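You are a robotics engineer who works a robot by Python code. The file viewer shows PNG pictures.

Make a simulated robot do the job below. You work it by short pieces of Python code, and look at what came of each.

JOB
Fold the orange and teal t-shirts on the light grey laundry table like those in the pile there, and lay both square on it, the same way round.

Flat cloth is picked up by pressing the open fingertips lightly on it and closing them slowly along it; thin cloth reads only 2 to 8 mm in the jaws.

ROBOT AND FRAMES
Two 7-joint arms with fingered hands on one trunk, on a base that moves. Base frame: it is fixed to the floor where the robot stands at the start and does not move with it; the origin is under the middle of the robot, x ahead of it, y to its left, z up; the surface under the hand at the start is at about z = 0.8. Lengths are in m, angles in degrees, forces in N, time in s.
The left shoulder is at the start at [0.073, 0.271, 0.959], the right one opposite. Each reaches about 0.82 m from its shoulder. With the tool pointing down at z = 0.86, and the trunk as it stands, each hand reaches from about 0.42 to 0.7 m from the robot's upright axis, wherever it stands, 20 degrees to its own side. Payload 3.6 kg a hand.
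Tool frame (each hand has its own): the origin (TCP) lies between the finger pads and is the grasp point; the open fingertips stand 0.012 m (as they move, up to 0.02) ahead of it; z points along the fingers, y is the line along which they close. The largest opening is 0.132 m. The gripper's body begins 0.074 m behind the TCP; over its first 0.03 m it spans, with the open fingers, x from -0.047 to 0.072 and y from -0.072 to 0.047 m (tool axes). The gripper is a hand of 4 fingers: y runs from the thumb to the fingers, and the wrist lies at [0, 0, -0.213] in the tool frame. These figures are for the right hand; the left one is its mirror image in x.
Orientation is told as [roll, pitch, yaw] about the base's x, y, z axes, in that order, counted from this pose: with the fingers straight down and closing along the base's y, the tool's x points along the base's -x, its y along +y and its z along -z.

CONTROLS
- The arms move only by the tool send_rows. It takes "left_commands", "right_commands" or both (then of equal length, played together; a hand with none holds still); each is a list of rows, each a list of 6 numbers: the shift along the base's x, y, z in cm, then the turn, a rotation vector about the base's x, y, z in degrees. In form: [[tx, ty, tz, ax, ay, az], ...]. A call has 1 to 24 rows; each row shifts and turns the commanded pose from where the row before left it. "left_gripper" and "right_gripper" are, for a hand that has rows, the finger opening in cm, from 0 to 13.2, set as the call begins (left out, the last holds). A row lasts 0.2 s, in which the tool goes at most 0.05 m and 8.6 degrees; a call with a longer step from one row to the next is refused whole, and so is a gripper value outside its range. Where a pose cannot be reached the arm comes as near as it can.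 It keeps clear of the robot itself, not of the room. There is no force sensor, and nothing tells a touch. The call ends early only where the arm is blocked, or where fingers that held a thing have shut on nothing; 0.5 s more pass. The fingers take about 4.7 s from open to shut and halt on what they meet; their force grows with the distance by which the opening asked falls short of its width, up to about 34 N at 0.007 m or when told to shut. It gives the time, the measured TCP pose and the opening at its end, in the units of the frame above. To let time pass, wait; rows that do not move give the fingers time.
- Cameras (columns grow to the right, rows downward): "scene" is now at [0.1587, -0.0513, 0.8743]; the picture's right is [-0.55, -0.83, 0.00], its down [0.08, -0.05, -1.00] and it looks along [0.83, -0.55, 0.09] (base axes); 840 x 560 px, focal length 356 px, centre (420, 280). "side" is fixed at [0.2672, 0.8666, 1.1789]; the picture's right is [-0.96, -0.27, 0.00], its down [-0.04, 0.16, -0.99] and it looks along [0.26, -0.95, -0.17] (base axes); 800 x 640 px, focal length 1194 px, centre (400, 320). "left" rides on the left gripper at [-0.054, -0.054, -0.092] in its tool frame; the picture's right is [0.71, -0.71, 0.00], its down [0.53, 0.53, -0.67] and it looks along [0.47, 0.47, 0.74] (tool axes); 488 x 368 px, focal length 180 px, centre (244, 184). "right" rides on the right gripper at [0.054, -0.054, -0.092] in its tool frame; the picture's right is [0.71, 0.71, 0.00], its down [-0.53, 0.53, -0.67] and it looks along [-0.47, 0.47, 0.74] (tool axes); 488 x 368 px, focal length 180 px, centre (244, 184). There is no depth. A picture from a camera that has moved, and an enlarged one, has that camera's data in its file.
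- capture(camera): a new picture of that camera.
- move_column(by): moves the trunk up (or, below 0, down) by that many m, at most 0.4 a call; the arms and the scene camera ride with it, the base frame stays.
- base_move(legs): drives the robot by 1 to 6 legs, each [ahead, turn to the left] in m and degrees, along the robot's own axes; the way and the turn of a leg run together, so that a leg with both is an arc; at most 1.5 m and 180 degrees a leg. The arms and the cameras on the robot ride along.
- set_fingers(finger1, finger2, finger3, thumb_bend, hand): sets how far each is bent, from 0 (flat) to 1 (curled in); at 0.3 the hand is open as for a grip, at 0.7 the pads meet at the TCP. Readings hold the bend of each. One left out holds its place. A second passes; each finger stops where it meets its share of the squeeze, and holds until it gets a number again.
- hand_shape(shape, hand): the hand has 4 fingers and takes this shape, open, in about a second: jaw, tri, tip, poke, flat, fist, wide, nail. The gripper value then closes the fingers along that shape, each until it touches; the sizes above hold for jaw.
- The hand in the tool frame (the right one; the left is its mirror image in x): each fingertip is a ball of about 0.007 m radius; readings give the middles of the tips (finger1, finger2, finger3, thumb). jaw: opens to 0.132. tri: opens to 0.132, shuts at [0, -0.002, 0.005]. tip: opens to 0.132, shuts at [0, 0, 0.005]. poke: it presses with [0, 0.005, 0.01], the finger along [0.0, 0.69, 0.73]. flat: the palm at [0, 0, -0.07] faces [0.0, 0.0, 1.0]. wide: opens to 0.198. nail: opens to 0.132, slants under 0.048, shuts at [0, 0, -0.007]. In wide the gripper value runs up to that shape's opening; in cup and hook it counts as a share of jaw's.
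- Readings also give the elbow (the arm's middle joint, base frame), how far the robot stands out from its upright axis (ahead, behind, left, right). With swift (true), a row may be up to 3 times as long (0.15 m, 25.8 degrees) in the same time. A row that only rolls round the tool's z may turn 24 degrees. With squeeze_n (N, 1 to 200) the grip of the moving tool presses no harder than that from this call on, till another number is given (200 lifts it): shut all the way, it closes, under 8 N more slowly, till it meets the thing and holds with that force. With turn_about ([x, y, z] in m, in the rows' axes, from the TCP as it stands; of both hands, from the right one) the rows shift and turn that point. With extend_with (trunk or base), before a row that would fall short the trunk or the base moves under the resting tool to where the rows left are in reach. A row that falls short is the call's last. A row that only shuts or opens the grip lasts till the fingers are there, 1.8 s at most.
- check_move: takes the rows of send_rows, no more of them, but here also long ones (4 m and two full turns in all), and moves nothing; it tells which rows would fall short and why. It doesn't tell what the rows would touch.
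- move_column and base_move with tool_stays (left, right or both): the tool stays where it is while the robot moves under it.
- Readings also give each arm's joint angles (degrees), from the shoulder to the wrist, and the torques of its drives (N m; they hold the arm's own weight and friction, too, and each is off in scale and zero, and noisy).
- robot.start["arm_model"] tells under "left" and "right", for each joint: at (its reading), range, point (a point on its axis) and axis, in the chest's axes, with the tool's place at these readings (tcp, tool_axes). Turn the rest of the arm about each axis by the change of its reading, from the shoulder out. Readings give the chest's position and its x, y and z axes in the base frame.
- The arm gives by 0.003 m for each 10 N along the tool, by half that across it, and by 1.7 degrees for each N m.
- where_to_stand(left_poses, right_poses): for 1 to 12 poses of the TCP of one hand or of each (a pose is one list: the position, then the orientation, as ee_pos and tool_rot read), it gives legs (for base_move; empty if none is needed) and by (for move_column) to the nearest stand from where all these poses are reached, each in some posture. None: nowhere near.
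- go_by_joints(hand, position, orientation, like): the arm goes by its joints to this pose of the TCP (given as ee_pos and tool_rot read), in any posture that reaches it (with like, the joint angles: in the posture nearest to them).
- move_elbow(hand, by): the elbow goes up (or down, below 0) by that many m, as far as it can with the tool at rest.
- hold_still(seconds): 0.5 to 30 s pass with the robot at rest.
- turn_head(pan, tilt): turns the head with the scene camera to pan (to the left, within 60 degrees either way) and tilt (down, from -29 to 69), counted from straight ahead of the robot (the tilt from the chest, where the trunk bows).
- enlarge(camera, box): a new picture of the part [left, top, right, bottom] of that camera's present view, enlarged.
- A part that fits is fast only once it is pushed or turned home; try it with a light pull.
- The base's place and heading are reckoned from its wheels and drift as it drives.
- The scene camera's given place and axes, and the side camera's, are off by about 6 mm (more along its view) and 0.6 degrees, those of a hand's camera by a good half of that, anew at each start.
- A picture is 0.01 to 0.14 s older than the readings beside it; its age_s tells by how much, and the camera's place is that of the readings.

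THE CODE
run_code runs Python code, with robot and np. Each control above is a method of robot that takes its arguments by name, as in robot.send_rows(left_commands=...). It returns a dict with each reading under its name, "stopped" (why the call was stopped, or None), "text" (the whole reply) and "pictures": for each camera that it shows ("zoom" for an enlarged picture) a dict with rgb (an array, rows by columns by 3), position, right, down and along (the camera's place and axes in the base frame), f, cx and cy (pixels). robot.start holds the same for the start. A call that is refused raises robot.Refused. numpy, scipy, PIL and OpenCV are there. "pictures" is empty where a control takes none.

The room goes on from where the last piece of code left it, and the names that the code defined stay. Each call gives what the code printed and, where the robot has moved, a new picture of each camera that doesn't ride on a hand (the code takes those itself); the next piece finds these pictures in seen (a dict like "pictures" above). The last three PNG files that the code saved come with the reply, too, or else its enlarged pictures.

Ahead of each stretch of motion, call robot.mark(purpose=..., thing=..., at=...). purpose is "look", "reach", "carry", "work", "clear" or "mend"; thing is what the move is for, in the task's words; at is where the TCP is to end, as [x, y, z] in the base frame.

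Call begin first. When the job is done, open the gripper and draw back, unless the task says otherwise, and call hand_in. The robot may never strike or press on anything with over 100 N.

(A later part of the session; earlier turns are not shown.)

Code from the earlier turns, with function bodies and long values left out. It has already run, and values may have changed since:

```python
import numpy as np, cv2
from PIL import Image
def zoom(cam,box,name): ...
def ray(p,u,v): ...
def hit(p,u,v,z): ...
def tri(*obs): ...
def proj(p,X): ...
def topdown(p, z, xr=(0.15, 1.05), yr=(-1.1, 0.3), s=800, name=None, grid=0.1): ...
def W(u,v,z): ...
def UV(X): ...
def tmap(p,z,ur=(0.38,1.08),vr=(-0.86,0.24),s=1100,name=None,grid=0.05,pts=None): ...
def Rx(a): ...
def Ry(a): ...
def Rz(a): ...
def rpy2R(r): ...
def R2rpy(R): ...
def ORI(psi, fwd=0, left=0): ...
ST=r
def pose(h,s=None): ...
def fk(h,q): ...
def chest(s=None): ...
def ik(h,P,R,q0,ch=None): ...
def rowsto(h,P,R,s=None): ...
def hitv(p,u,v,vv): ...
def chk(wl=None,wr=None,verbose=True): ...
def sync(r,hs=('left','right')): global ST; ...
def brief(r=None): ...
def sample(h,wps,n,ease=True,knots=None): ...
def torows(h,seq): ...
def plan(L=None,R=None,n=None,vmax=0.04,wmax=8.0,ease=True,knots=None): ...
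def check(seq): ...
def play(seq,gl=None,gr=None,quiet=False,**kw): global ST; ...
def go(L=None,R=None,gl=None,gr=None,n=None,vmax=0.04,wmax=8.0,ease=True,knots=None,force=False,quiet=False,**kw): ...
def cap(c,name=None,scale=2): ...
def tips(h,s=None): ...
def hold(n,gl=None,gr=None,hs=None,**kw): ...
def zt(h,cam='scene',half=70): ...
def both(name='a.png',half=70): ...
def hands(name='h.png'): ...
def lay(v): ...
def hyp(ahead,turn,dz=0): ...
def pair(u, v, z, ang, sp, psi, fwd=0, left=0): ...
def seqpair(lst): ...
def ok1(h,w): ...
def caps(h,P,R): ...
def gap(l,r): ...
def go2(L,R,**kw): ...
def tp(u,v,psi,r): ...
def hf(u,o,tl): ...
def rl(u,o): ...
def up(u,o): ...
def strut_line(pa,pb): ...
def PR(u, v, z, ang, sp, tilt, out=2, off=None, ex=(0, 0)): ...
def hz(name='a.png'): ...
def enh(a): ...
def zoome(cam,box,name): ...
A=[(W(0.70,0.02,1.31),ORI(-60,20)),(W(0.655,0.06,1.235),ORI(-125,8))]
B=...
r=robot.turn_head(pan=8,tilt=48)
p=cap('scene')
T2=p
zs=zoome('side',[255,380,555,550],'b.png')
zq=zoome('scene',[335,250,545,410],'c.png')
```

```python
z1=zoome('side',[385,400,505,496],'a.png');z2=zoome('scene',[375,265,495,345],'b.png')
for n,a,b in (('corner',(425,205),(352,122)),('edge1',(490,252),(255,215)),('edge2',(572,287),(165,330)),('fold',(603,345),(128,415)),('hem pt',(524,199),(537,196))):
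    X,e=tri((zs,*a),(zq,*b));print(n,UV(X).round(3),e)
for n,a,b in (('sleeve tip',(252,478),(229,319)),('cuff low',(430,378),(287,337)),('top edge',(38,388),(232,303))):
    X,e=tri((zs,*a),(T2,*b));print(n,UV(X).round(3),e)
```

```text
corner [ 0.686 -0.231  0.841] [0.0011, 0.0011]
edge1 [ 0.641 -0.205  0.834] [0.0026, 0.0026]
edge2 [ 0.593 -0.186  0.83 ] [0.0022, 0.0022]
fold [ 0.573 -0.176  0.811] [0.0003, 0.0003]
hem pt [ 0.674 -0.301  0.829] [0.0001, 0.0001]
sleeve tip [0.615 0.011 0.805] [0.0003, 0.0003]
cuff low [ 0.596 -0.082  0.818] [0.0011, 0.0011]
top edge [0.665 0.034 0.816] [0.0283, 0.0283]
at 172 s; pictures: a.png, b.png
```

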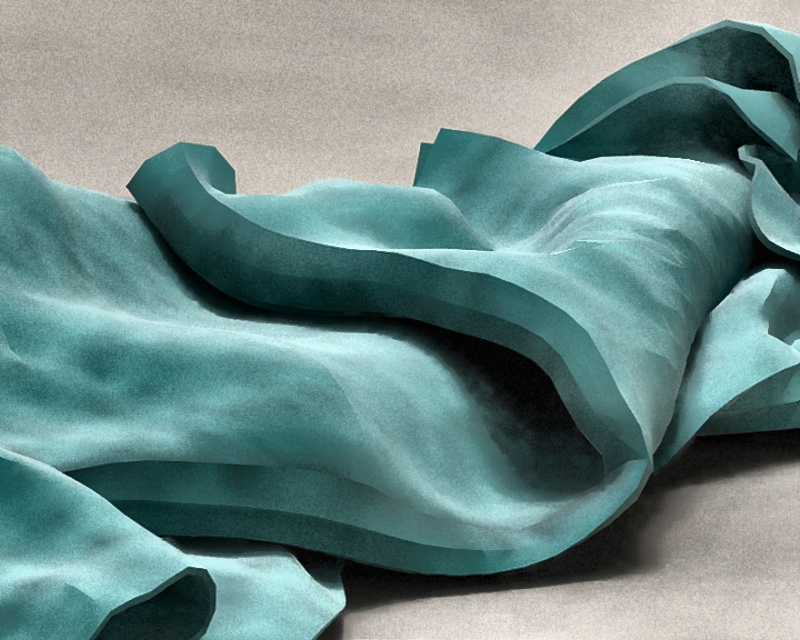

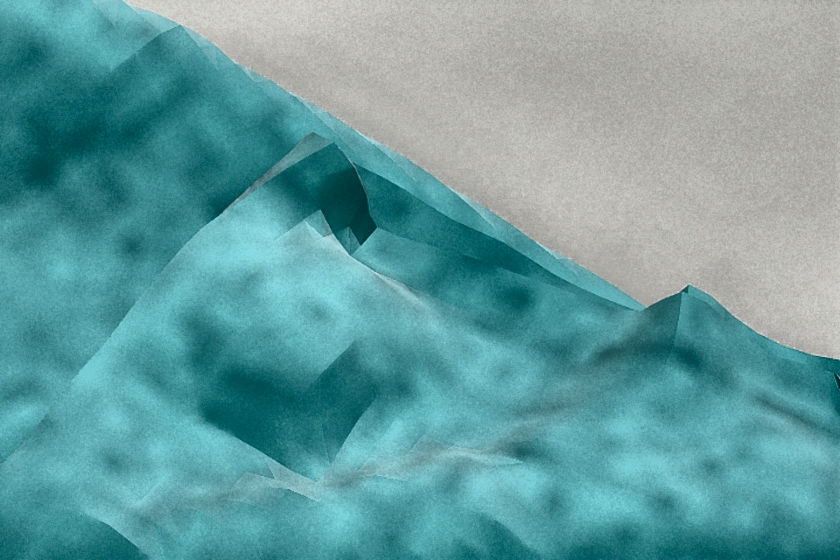

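```python
robot.mark(purpose="reach",thing="teal t-shirt",at=W(0.68,-0.232,0.838).tolist())
chk([(W(0.68,0.0,0.90),ORI(90)),(W(0.70,-0.01,0.812),ORI(90))],[(W(0.68,-0.25,0.90),ORI(110,0,15)),(W(0.68,-0.232,0.838),ORI(110,0,15))])
go2([(W(0.66,0.025,0.94),ORI(40)),(W(0.685,0.005,0.90),ORI(90))],[(W(0.69,-0.40,0.97),ORI(100,0,8)),(W(0.68,-0.245,0.895),ORI(110,0,15))],gl=3.6,gr=3.0)
hl=cap('left','l.png');hr=cap('right','r.png')
```

```text
every row is in reach
hand gap 0.061
t 176.1 stopped None chest [ 0.234 -0.302  1.316]
  left [0.6852 0.0042 0.8993] err mm [ 0.2 -0.8 -0.7] rpy [-0.1, -0.1, 75.2] w 0.0359 q [51.8, 50.3, -70.7, 87.0, -109.7, 72.0, 45.4] tau [13.56, 6.05, 4.22, 0.95, -0.04, 0.02, -0.02]
  right [ 0.6799 -0.2451  0.8946] err mm [-0.1 -0.1 -0.4] rpy [-5.3, -13.9, 95.5] w 0.0291 q [61.4, 10.8, -74.3, 66.0, 68.7, -64.3, -132.7] tau [13.03, 1.05, 5.08, 2.42, 0.04, 0.14, 0.01]
at 176 s; pictures: scene, side, l.png, r.png
```

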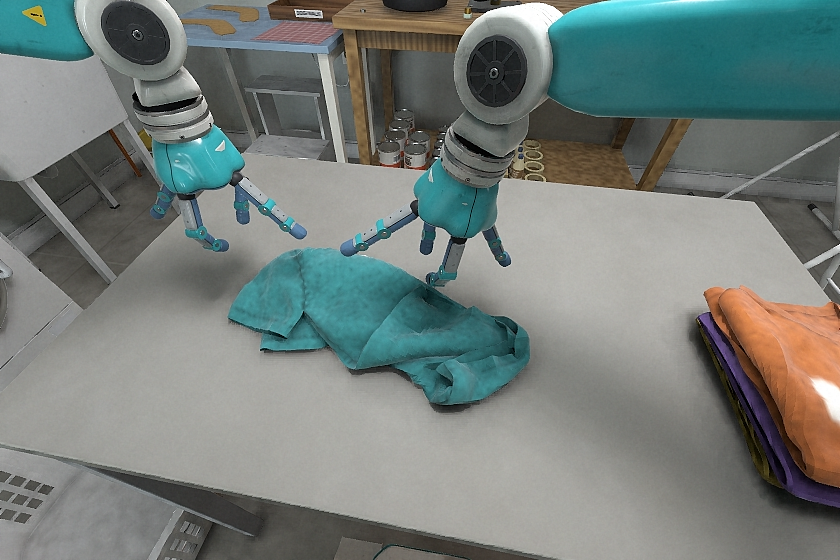

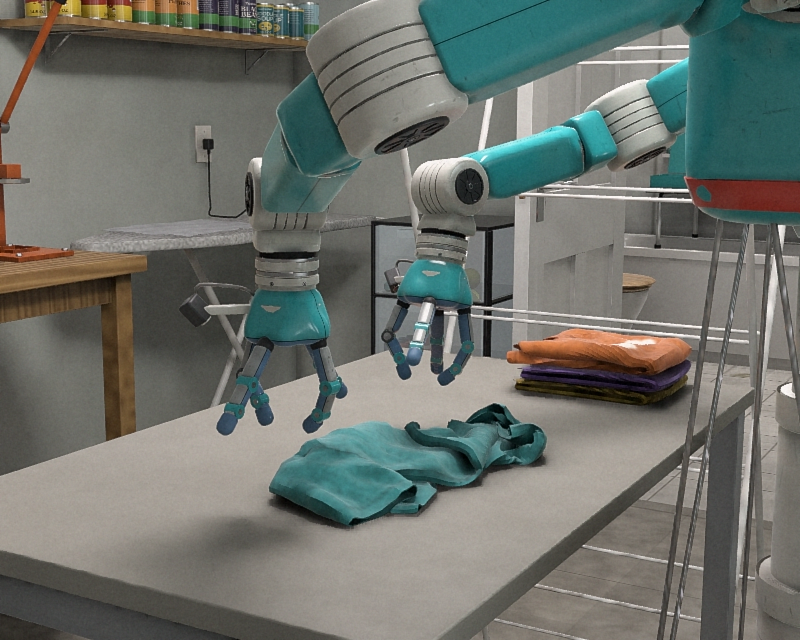

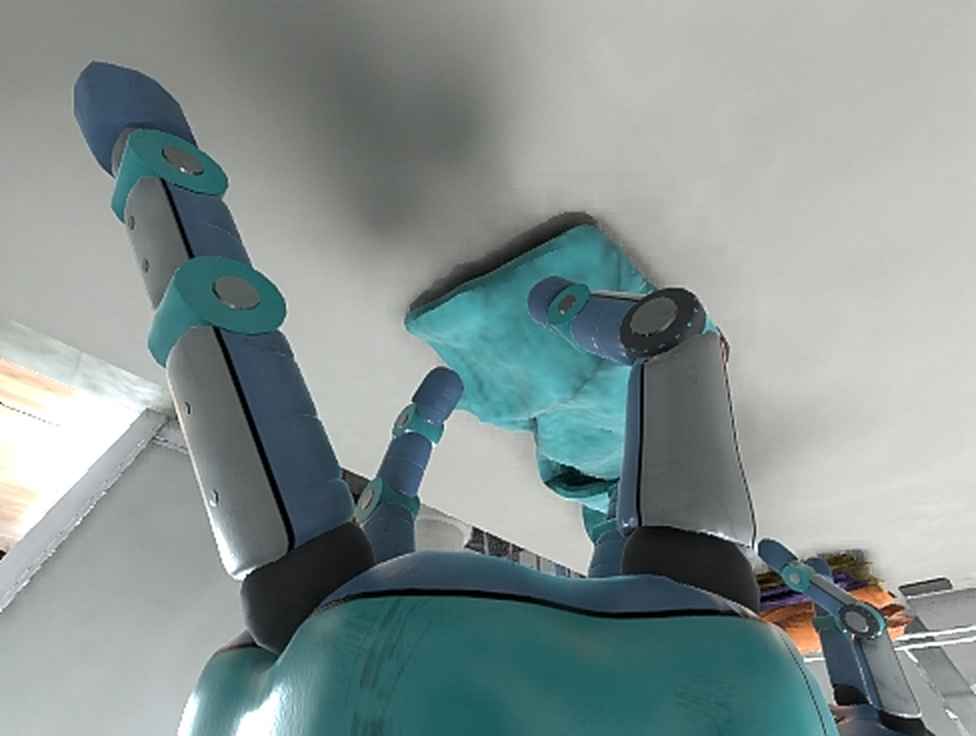

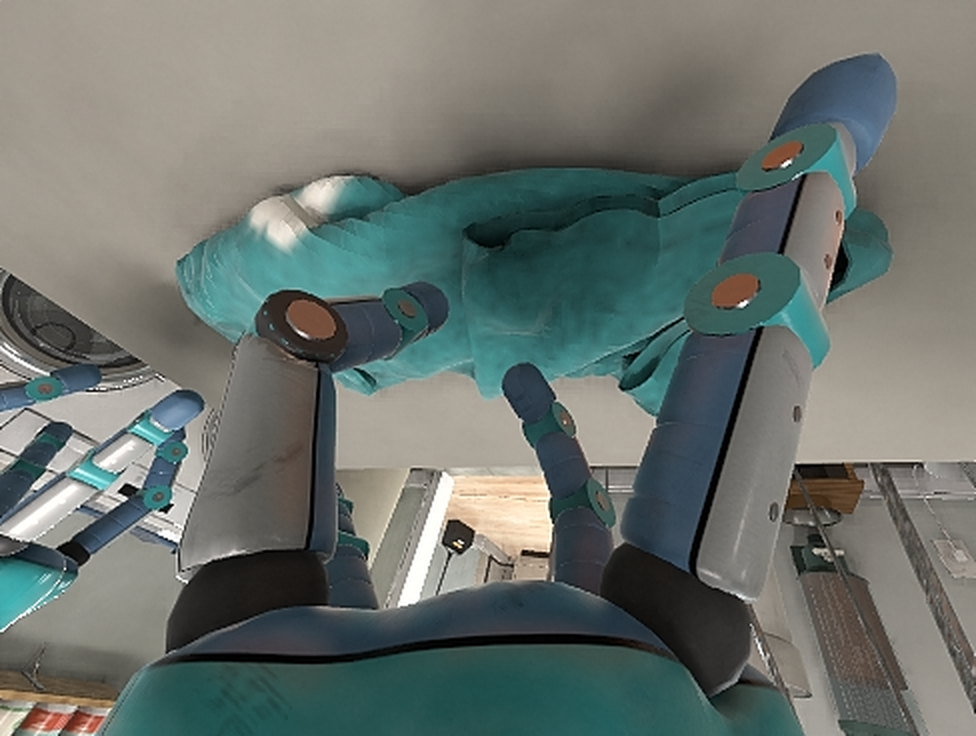

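```python
for n,obs in dict(shoulder=[(hl,293,113),(zs,38,388)],tip=[(hl,203,161),(zs,252,478)],corner=[(hr,233,116),(z2,315,133)],corner2=[(hr,233,116),(z1,180,145)]).items():
    X,e=tri(*obs);print(n,UV(X).round(3),e)
a=tmap(hl,0.815,ur=(0.58,0.82),vr=(-0.16,0.08),s=2400,grid=0.05);b=tmap(hr,0.836,ur=(0.55,0.79),vr=(-0.35,-0.11),s=2400,grid=0.05,pts=tp(0.68,-0.235,110,0.022))
Image.fromarray(np.hstack([enh(a),enh(b)])).save('a.png')
zoome('left',[180,85,360,220],'b.png');zoome('right',[70,70,290,235],'c.png');
```

```text
shoulder [ 0.728 -0.02   0.812] [0.0027, 0.0027]
tip [0.615 0.007 0.806] [0.003, 0.003]
corner [ 0.698 -0.227  0.831] [0.0013, 0.0013]
corner2 [ 0.695 -0.233  0.839] [0.006, 0.006]
at 176 s; pictures: a.png, b.png, c.png
```

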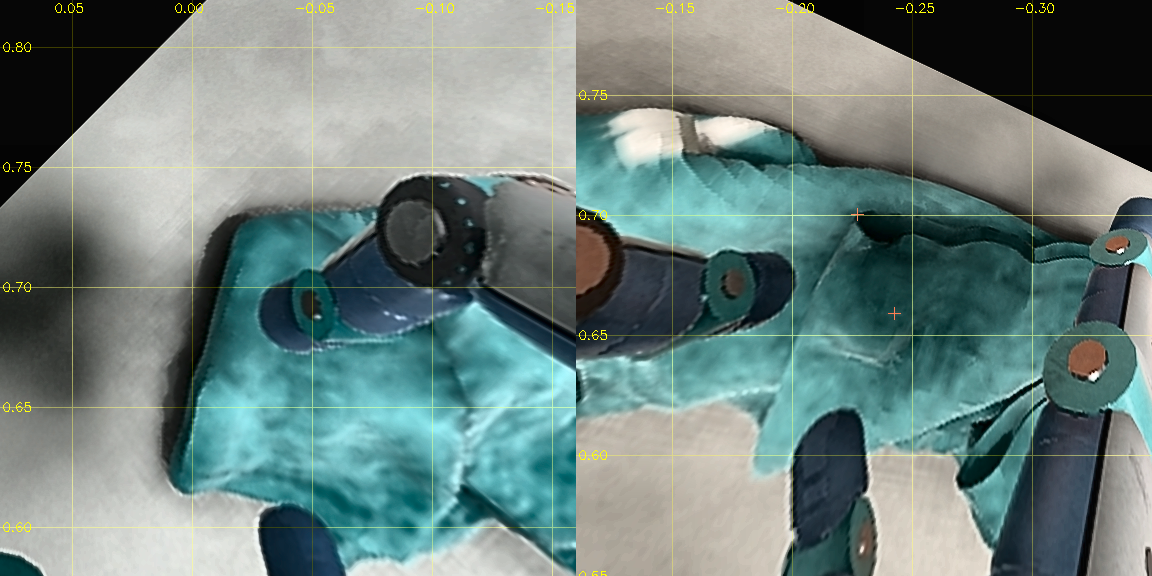

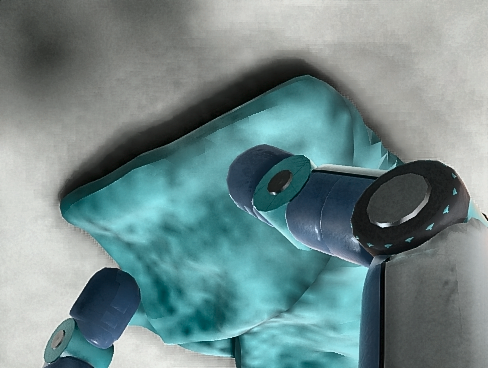

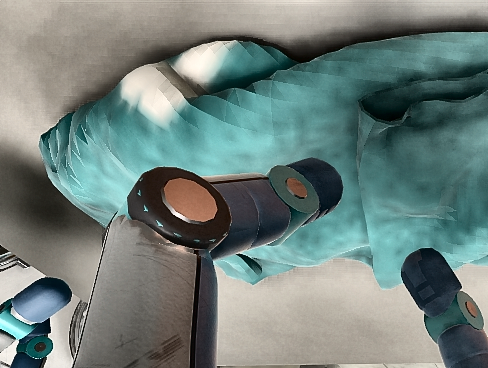

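```python
go2([(W(0.686,-0.008,0.86),ORI(-5)),(W(0.685,-0.014,0.8105),ORI(-14))],[(W(0.683,-0.237,0.865),ORI(110,0,15)),(W(0.683,-0.235,0.838),ORI(110,0,15))],gl=2.8,gr=3.4,knots=[5,7],wmax=8.4)
hz('a.png')
```

```text
hand gap 0.053
t 181.4 stopped None chest [ 0.234 -0.302  1.316]
  left [ 0.6862 -0.0154  0.8149] err mm [ 1.2 -1.4  4.4] rpy [-0.6, -0.3, -28.6] w 0.0267 q [52.9, 40.9, -83.1, 72.1, -107.6, 58.5, -59.9] tau [9.78, 4.54, 0.85, -0.07, -0.17, -0.04, 0.01]
  right [ 0.682  -0.2356  0.8386] err mm [-1.  -0.6  0.6] rpy [-5.3, -13.8, 95.6] w 0.0327 q [58.2, 2.9, -75.3, 50.2, 68.5, -58.3, -141.1] tau [13.57, 0.02, 4.19, 2.27, 0.1, 0.11, -0.02]
at 182 s; pictures: scene, side, a.png
```

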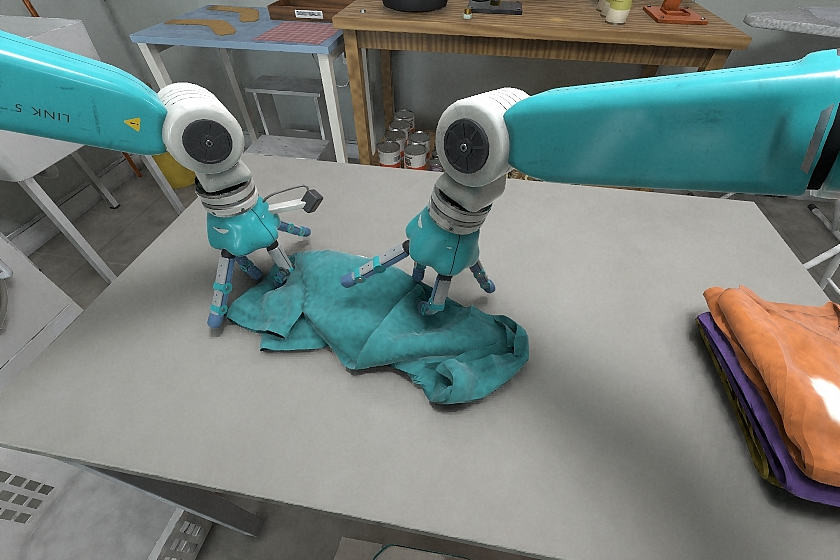

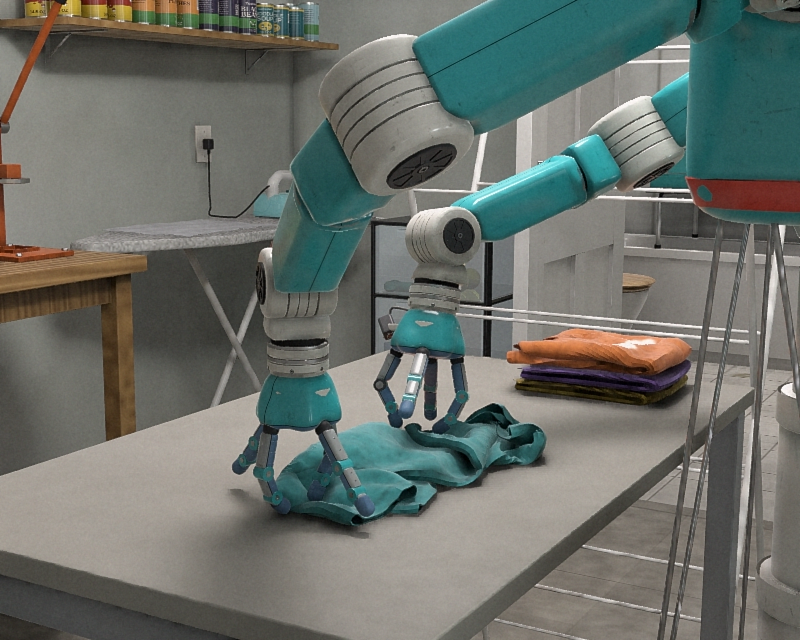

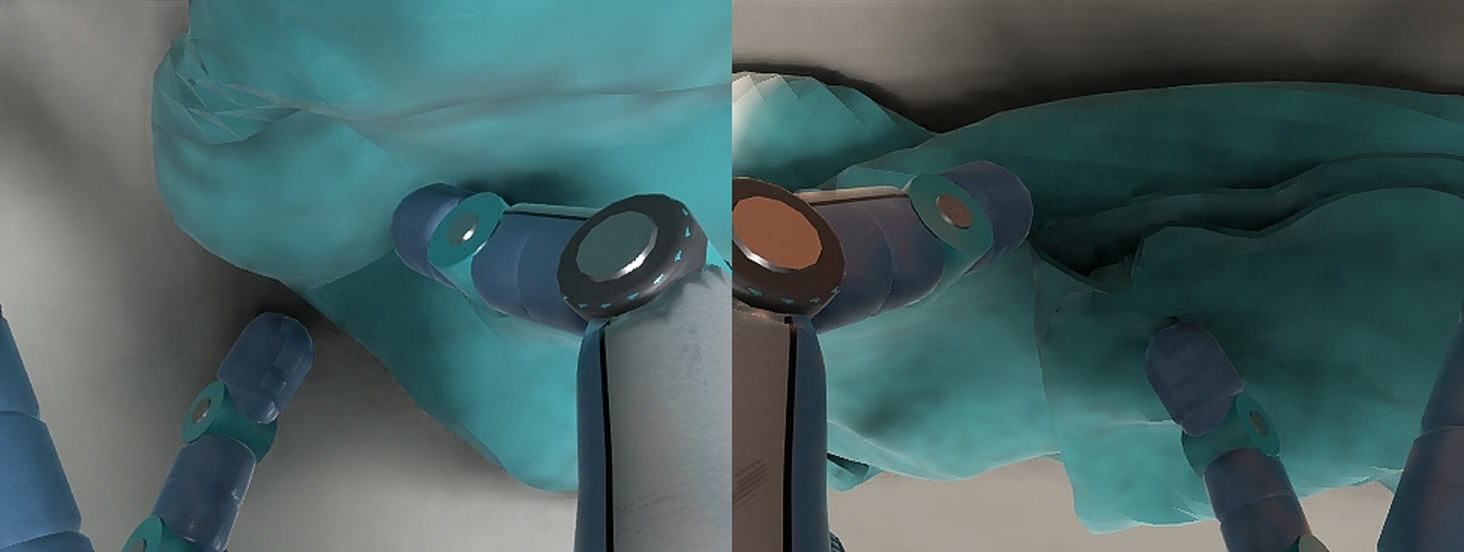

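```python
zoome('side',[370,370,490,466],'c.png')
go2([(W(0.682,-0.026,0.8105),ORI(-14))],[(W(0.676,-0.236,0.834),ORI(110,0,15))],gl=0,gr=0,n=7,ease=False,quiet=True)
hold(1,0,0)
hz('a.png');zoome('side',[370,370,490,466],'b.png');
```

```text
hand gap 0.064
t 184.6 stopped None chest [ 0.234 -0.302  1.316]
  left [ 0.684  -0.0266  0.8148] err mm [ 2.  -0.6  4.3] rpy [-0.1, -0.4, -28.6] w 0.0 q [53.2, 39.9, -83.6, 73.1, -109.0, 59.0, -57.4] tau [8.54, 3.08, 0.56, 0.63, 0.41, -0.07, 0.05]
  right [ 0.6758 -0.2371  0.8342] err mm [-0.2 -1.1  0.2] rpy [-5.3, -13.8, 95.5] w 0.0 q [57.4, 3.5, -75.8, 51.9, 67.6, -58.0, -139.8] tau [13.03, -0.57, 4.24, 2.17, 0.11, 0.09, -0.05]
at 185 s; pictures: scene, side, c.png, a.png, b.png
```

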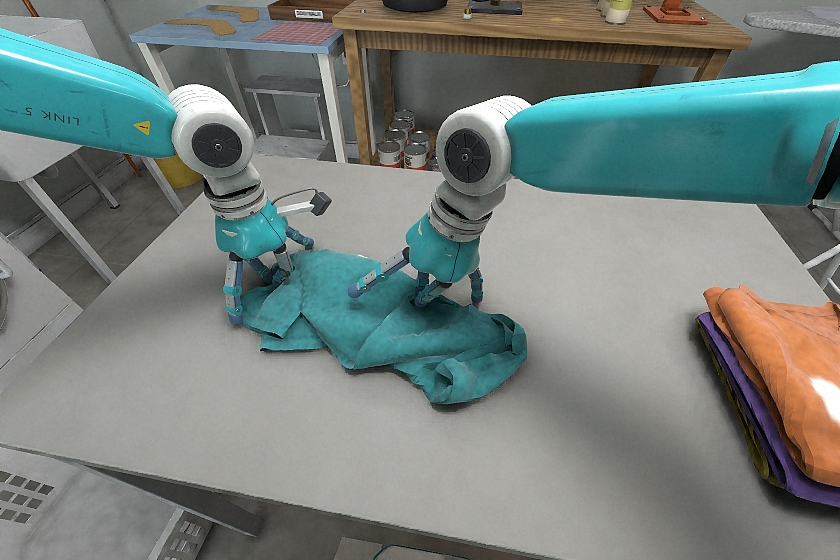

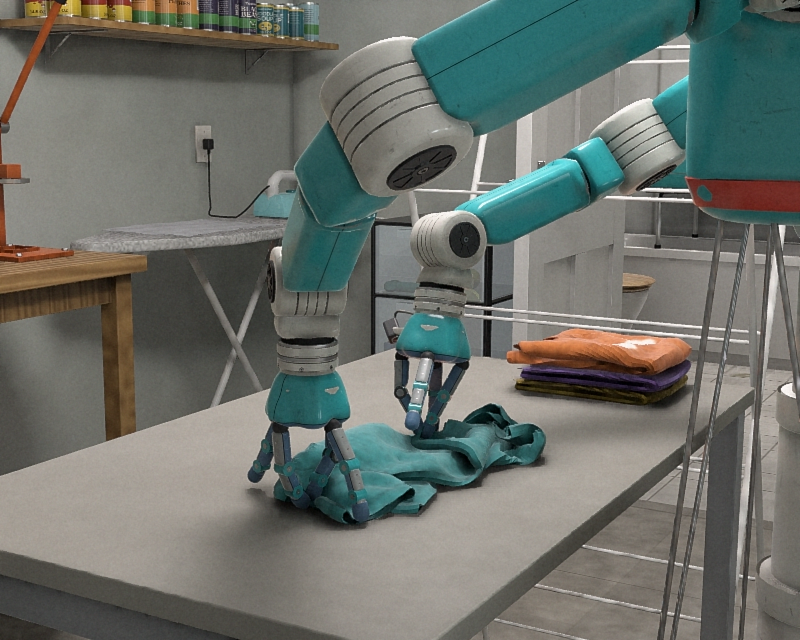

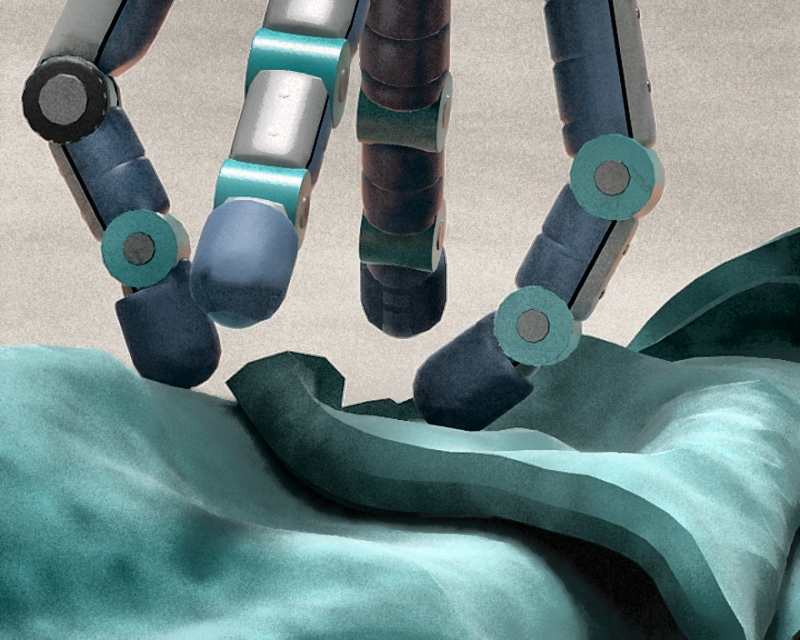

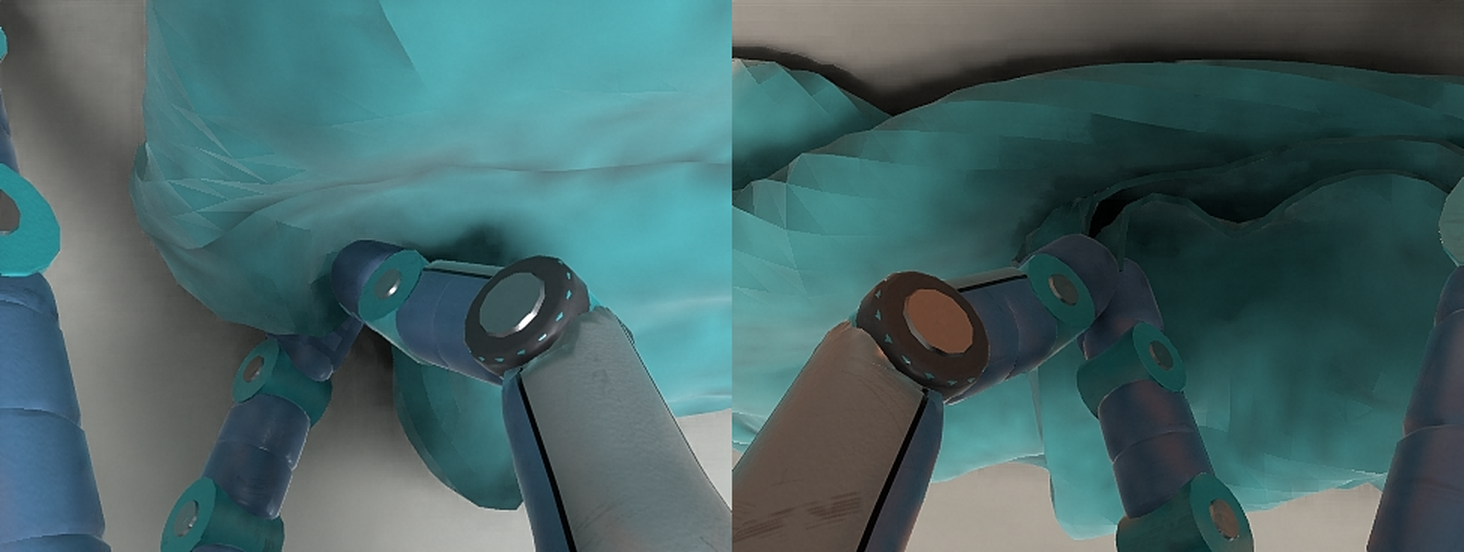

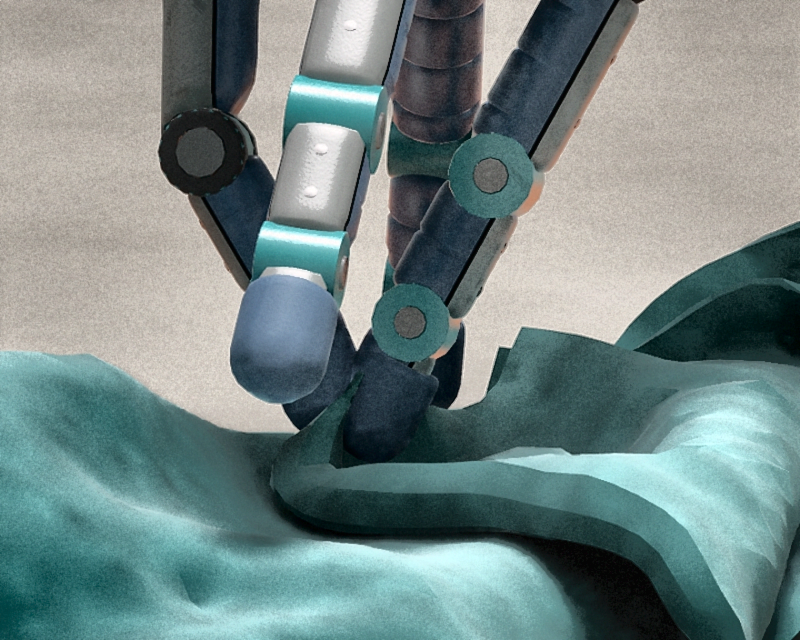

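```python
print(ST['left_fingertips'],ST['right_fingertips'])
robot.mark(purpose="work",thing="teal t-shirt",at=W(0.93,-0.47,1.25).tolist())
go2([(W(0.682,-0.028,0.845),ORI(-12)),(W(0.68,-0.04,0.90),ORI(10,0,-5))],[(W(0.676,-0.24,0.86),ORI(108,0,15)),(W(0.67,-0.28,0.91),ORI(100,0,15))],vmax=0.018)
hz('a.png');zoome('side',[250,330,530,554],'b.png');
```

```text
[[-0.0827, -0.0002, 0.0025], [-0.0001, 0.0056, 0.0074], [0.0745, -0.0003, 0.0045], [-0.0003, -0.0046, 0.0048]] [[0.0826, -0.0003, 0.0011], [0.0007, 0.0033, 0.0082], [-0.0864, 0.0003, -0.0005], [-0.0001, -0.003, 0.0057]]
hand gap 0.06
t 187.3 stopped None chest [ 0.234 -0.302  1.316]
  left [ 0.6802 -0.0398  0.8994] err mm [ 0.2  0.2 -0.6] rpy [-5.2, 0.6, -5.0] w 0.0 q [57.2, 49.4, -79.0, 88.9, -103.8, 64.1, -30.4] tau [13.55, 5.12, 4.41, 0.51, 0.07, -0.09, -0.01]
  right [ 0.6705 -0.2805  0.9102] err mm [ 0.5 -0.5  0.2] rpy [-2.6, -14.4, 85.6] w 0.0 q [59.9, 18.7, -73.6, 77.7, 67.9, -66.8, -119.8] tau [13.4, 1.45, 5.4, 2.05, 0.09, 0.11, -0.03]
at 188 s; pictures: scene, side, a.png, b.png
```

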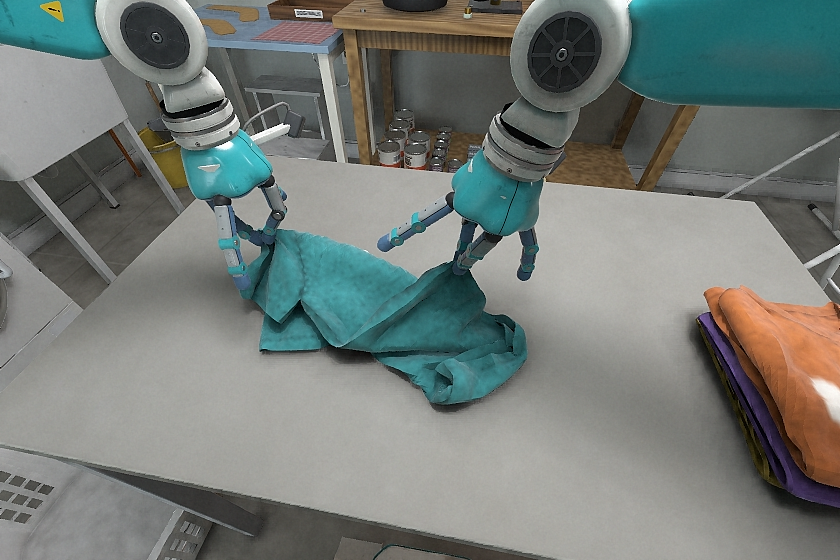

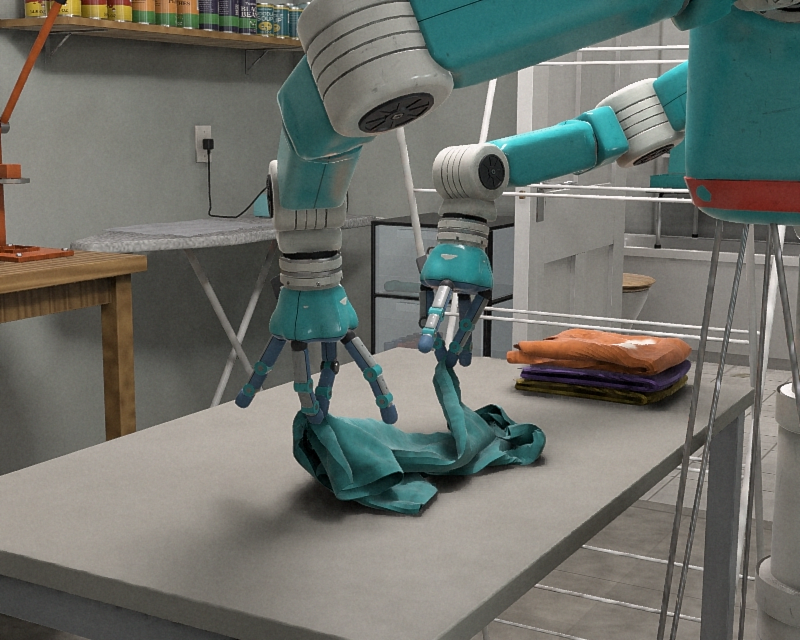

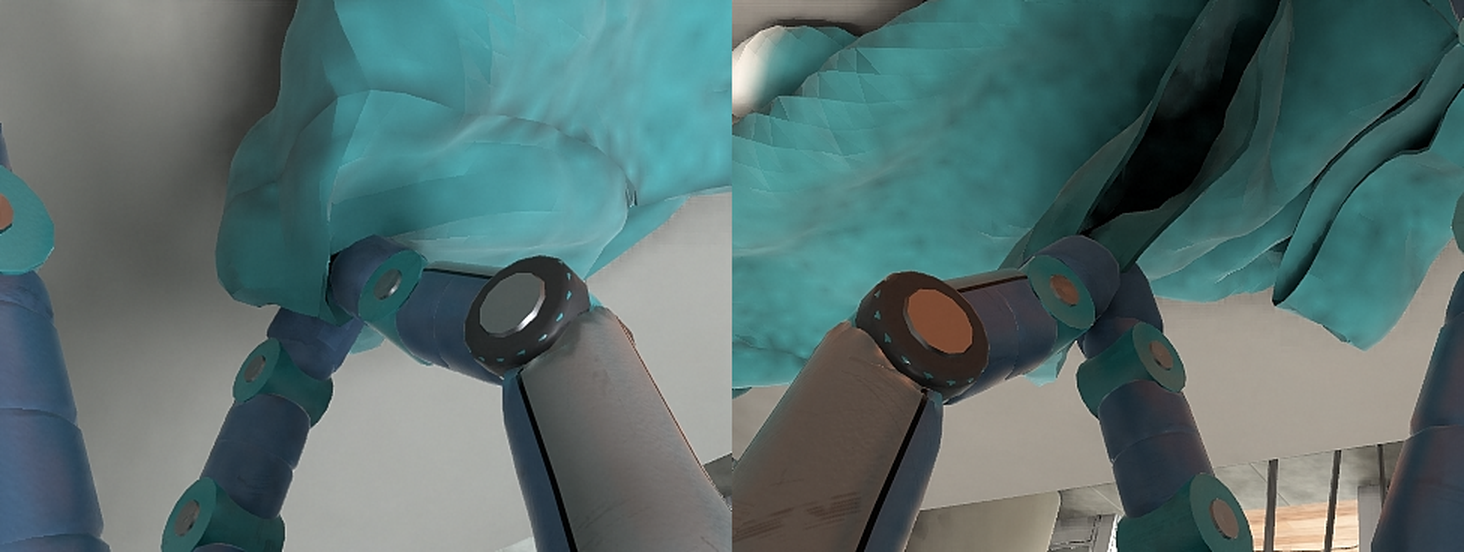

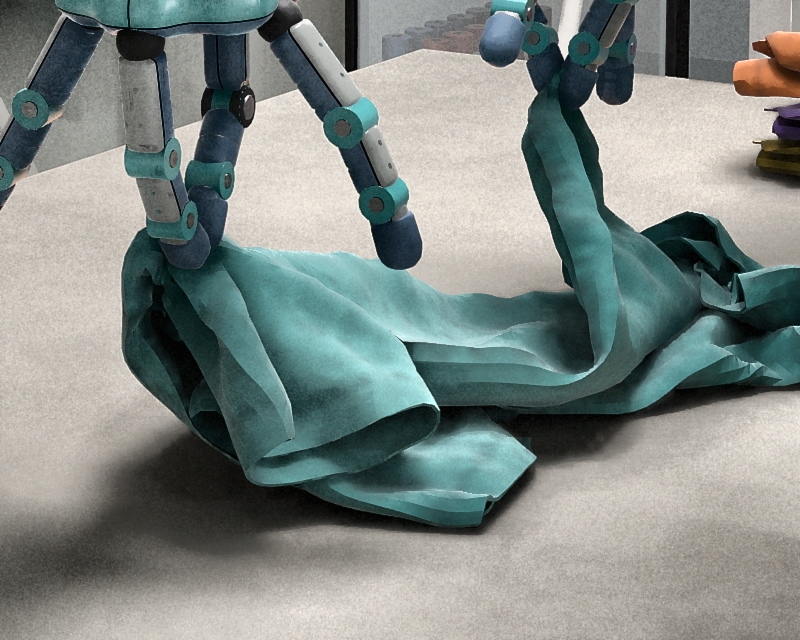

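```python
go2([(W(0.70,-0.07,1.06),ORI(50,10,-20)),(W(0.84,-0.12,1.30),ORI(80,35,-30))],[(W(0.69,-0.365,1.04),ORI(92,10,15)),(W(0.84,-0.45,1.265),ORI(88,35,20))],vmax=0.03)
r=robot.turn_head(pan=-2,tilt=22);sync(r)
hands();
```

```text
hand gap 0.096
t 193.2 stopped None chest [ 0.235 -0.302  1.316]
  left [ 0.84   -0.1202  1.2991] err mm [ 0.  -0.2 -0.9] rpy [-42.1, 17.7, 48.6] w 0.0 q [80.1, 54.1, -51.3, 84.2, -89.1, 64.1, 25.1] tau [15.45, 5.18, 5.35, -0.02, -0.07, -0.49, 0.02]
  right [ 0.8403 -0.4508  1.265 ] err mm [ 0.3 -0.8  0. ] rpy [-35.9, -17.4, 85.2] w 0.0 q [77.3, 53.5, -50.8, 93.0, 75.0, -71.8, -127.1] tau [14.0, 4.79, 6.53, 0.27, -0.16, 0.33, -0.07]
at 195 s; pictures: scene, side, h.png
```

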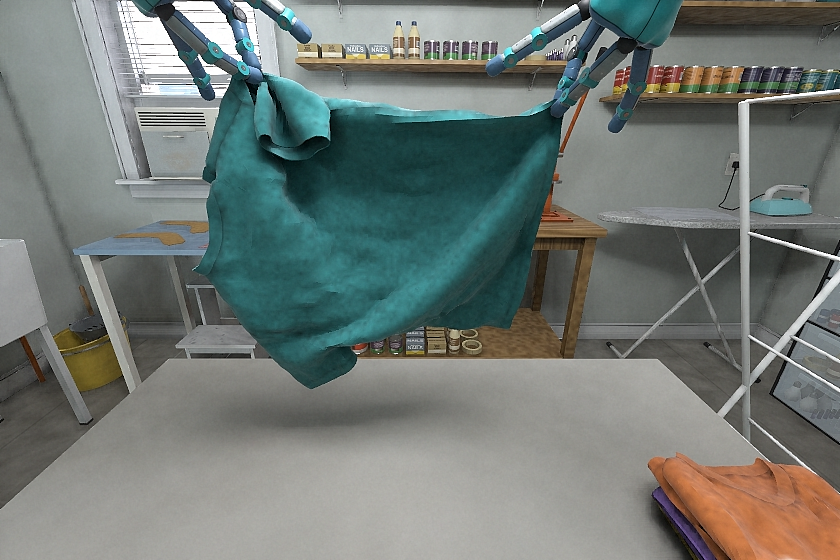

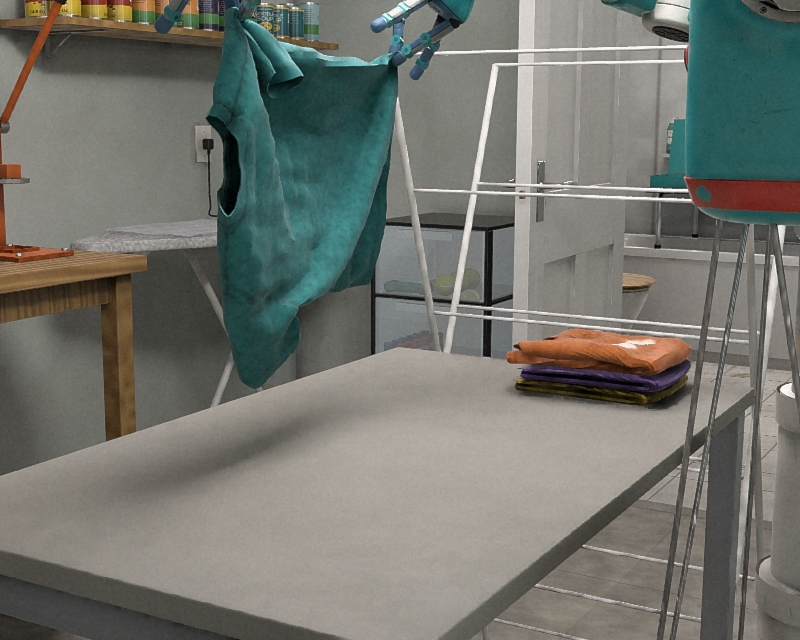

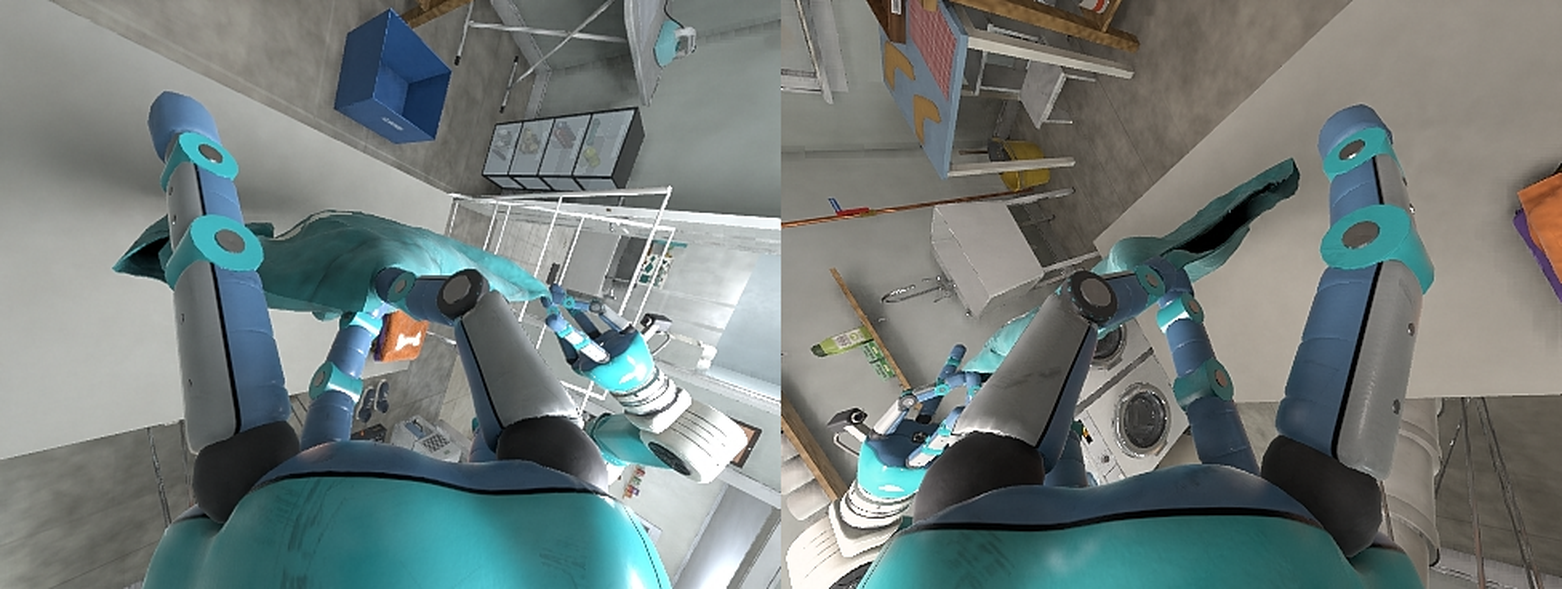

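```python
for n,a,b in (('hem low',(510,326),(372,283)),('sleeve tip',(311,388),(252,388)),('collar low',(195,270),(219,215)),('collar top',(203,178),(207,117))):
    X,e=tri((seen['scene'],*a),(seen['side'],*b));print(n,UV(X).round(3),e)
A_=[(W(0.955,-0.095,1.295),ORI(85,55,-22))];B_=[(W(0.955,-0.450,1.26),ORI(90,55,15))]
LL=[(W(0.93,-0.095,1.255),ORI(85,52,-22)),(W(0.72,-0.095,1.035),ORI(85,35,-15)),(W(0.55,-0.095,0.862),ORI(85,15,-6)),(W(0.485,-0.095,0.830),ORI(85,8,-3))]
RR=[(W(0.93,-0.450,1.22),ORI(90,52,15)),(W(0.72,-0.450,1.0),ORI(90,35,10)),(W(0.565,-0.450,0.845),ORI(90,22,4)),(W(0.51,-0.450,0.823),ORI(90,18,2))]
chk(A_+LL,B_+RR)
go2(A_,B_,vmax=0.02,wmax=5)
```

```text
hem low [ 0.865 -0.428  0.966] [0.0037, 0.0037]
sleeve tip [ 0.837 -0.134  0.88 ] [0.0008, 0.0008]
collar low [ 0.797 -0.033  1.082] [0.0007, 0.0007]
collar top [ 0.823 -0.05   1.181] [0.0016, 0.0016]
every row is in reach
hand gap 0.153
t 197.3 stopped None chest [ 0.234 -0.302  1.316]
  left [ 0.9552 -0.0944  1.2945] err mm [ 0.2  0.6 -0.5] rpy [-57.5, 8.1, 54.1] w 0.0 q [80.8, 45.1, -54.8, 66.0, -105.4, 47.0, 19.8] tau [17.02, 5.97, 5.13, 0.07, -0.39, -0.63, -0.05]
  right [ 0.9547 -0.4493  1.2609] err mm [-0.3  0.7  0.9] rpy [-56.1, -8.6, 87.5] w 0.0 q [77.6, 44.2, -55.8, 76.1, 52.9, -53.6, -132.6] tau [15.43, 5.56, 6.23, 0.82, -0.4, 0.26, 0.0]
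at 198 s; pictures: scene, side
```

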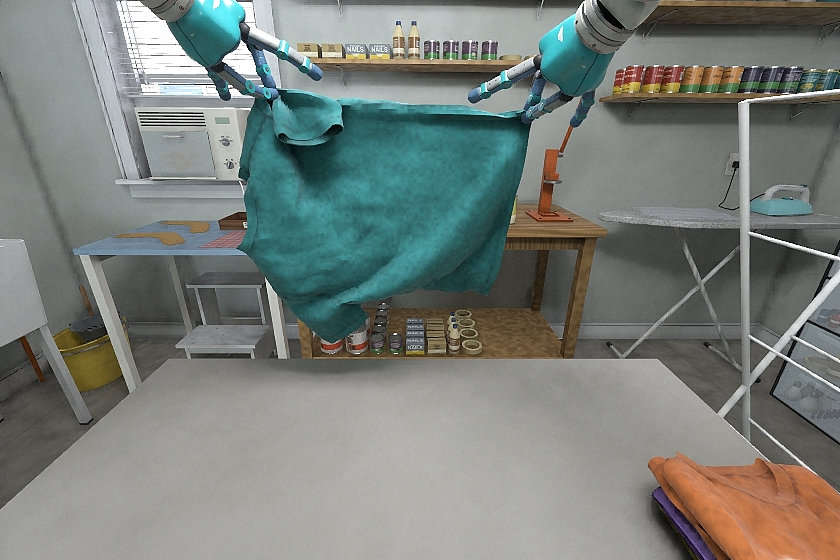

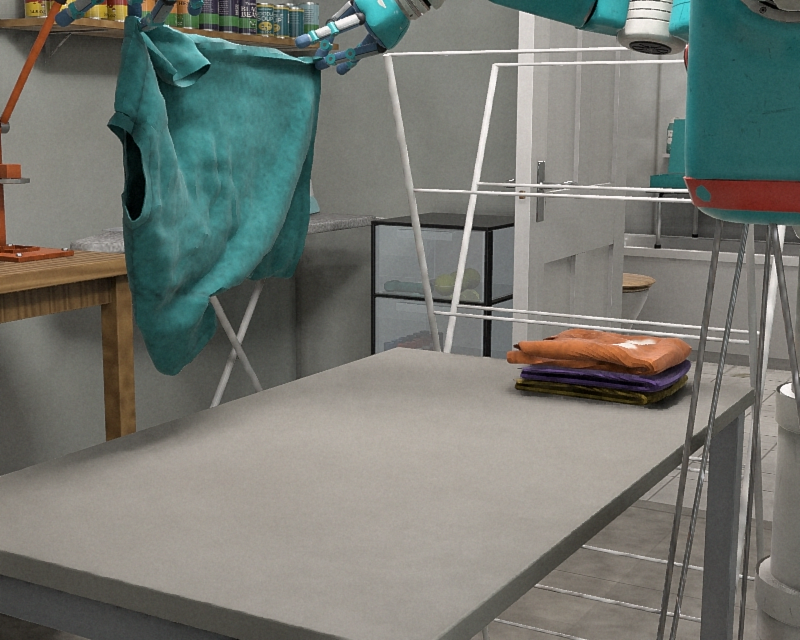

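```python
LL=[(W(0.94,-0.095,1.215),ORI(85,52,-22)),(W(0.74,-0.095,1.02),ORI(85,35,-15)),(W(0.58,-0.095,0.868),ORI(85,15,-6)),(W(0.495,-0.095,0.830),ORI(85,8,-3))]
RR=[(W(0.94,-0.451,1.18),ORI(90,52,15)),(W(0.74,-0.451,0.985),ORI(90,35,10)),(W(0.595,-0.451,0.845),ORI(90,22,4)),(W(0.52,-0.451,0.822),ORI(90,18,2))]
go2(LL,RR,vmax=0.03)
r=robot.turn_head(pan=0,tilt=48);sync(r)
hands();p=cap('scene');tmap(p,0.803,name='a.png');
```

```text
hand gap 0.149
t 208.0 stopped None chest [ 0.234 -0.302  1.316]
  left [ 0.4945 -0.0949  0.8305] err mm [-0.5  0.1  0.5] rpy [-8.1, 2.1, 69.6] w 0.0 q [31.7, 47.3, -80.1, 119.0, -149.1, 72.8, 76.6] tau [8.02, 4.98, 2.46, 3.11, -0.13, 0.11, 0.03]
  right [ 0.5199 -0.4503  0.8227] err mm [-0.1  0.7  0.7] rpy [-18.4, -1.8, 75.7] w 0.0 q [28.5, 38.6, -81.5, 116.5, 14.1, -79.1, -89.1] tau [6.85, 3.23, 3.51, 3.49, -0.19, -0.22, -0.05]
at 210 s; pictures: scene, side, h.png, a.png
```

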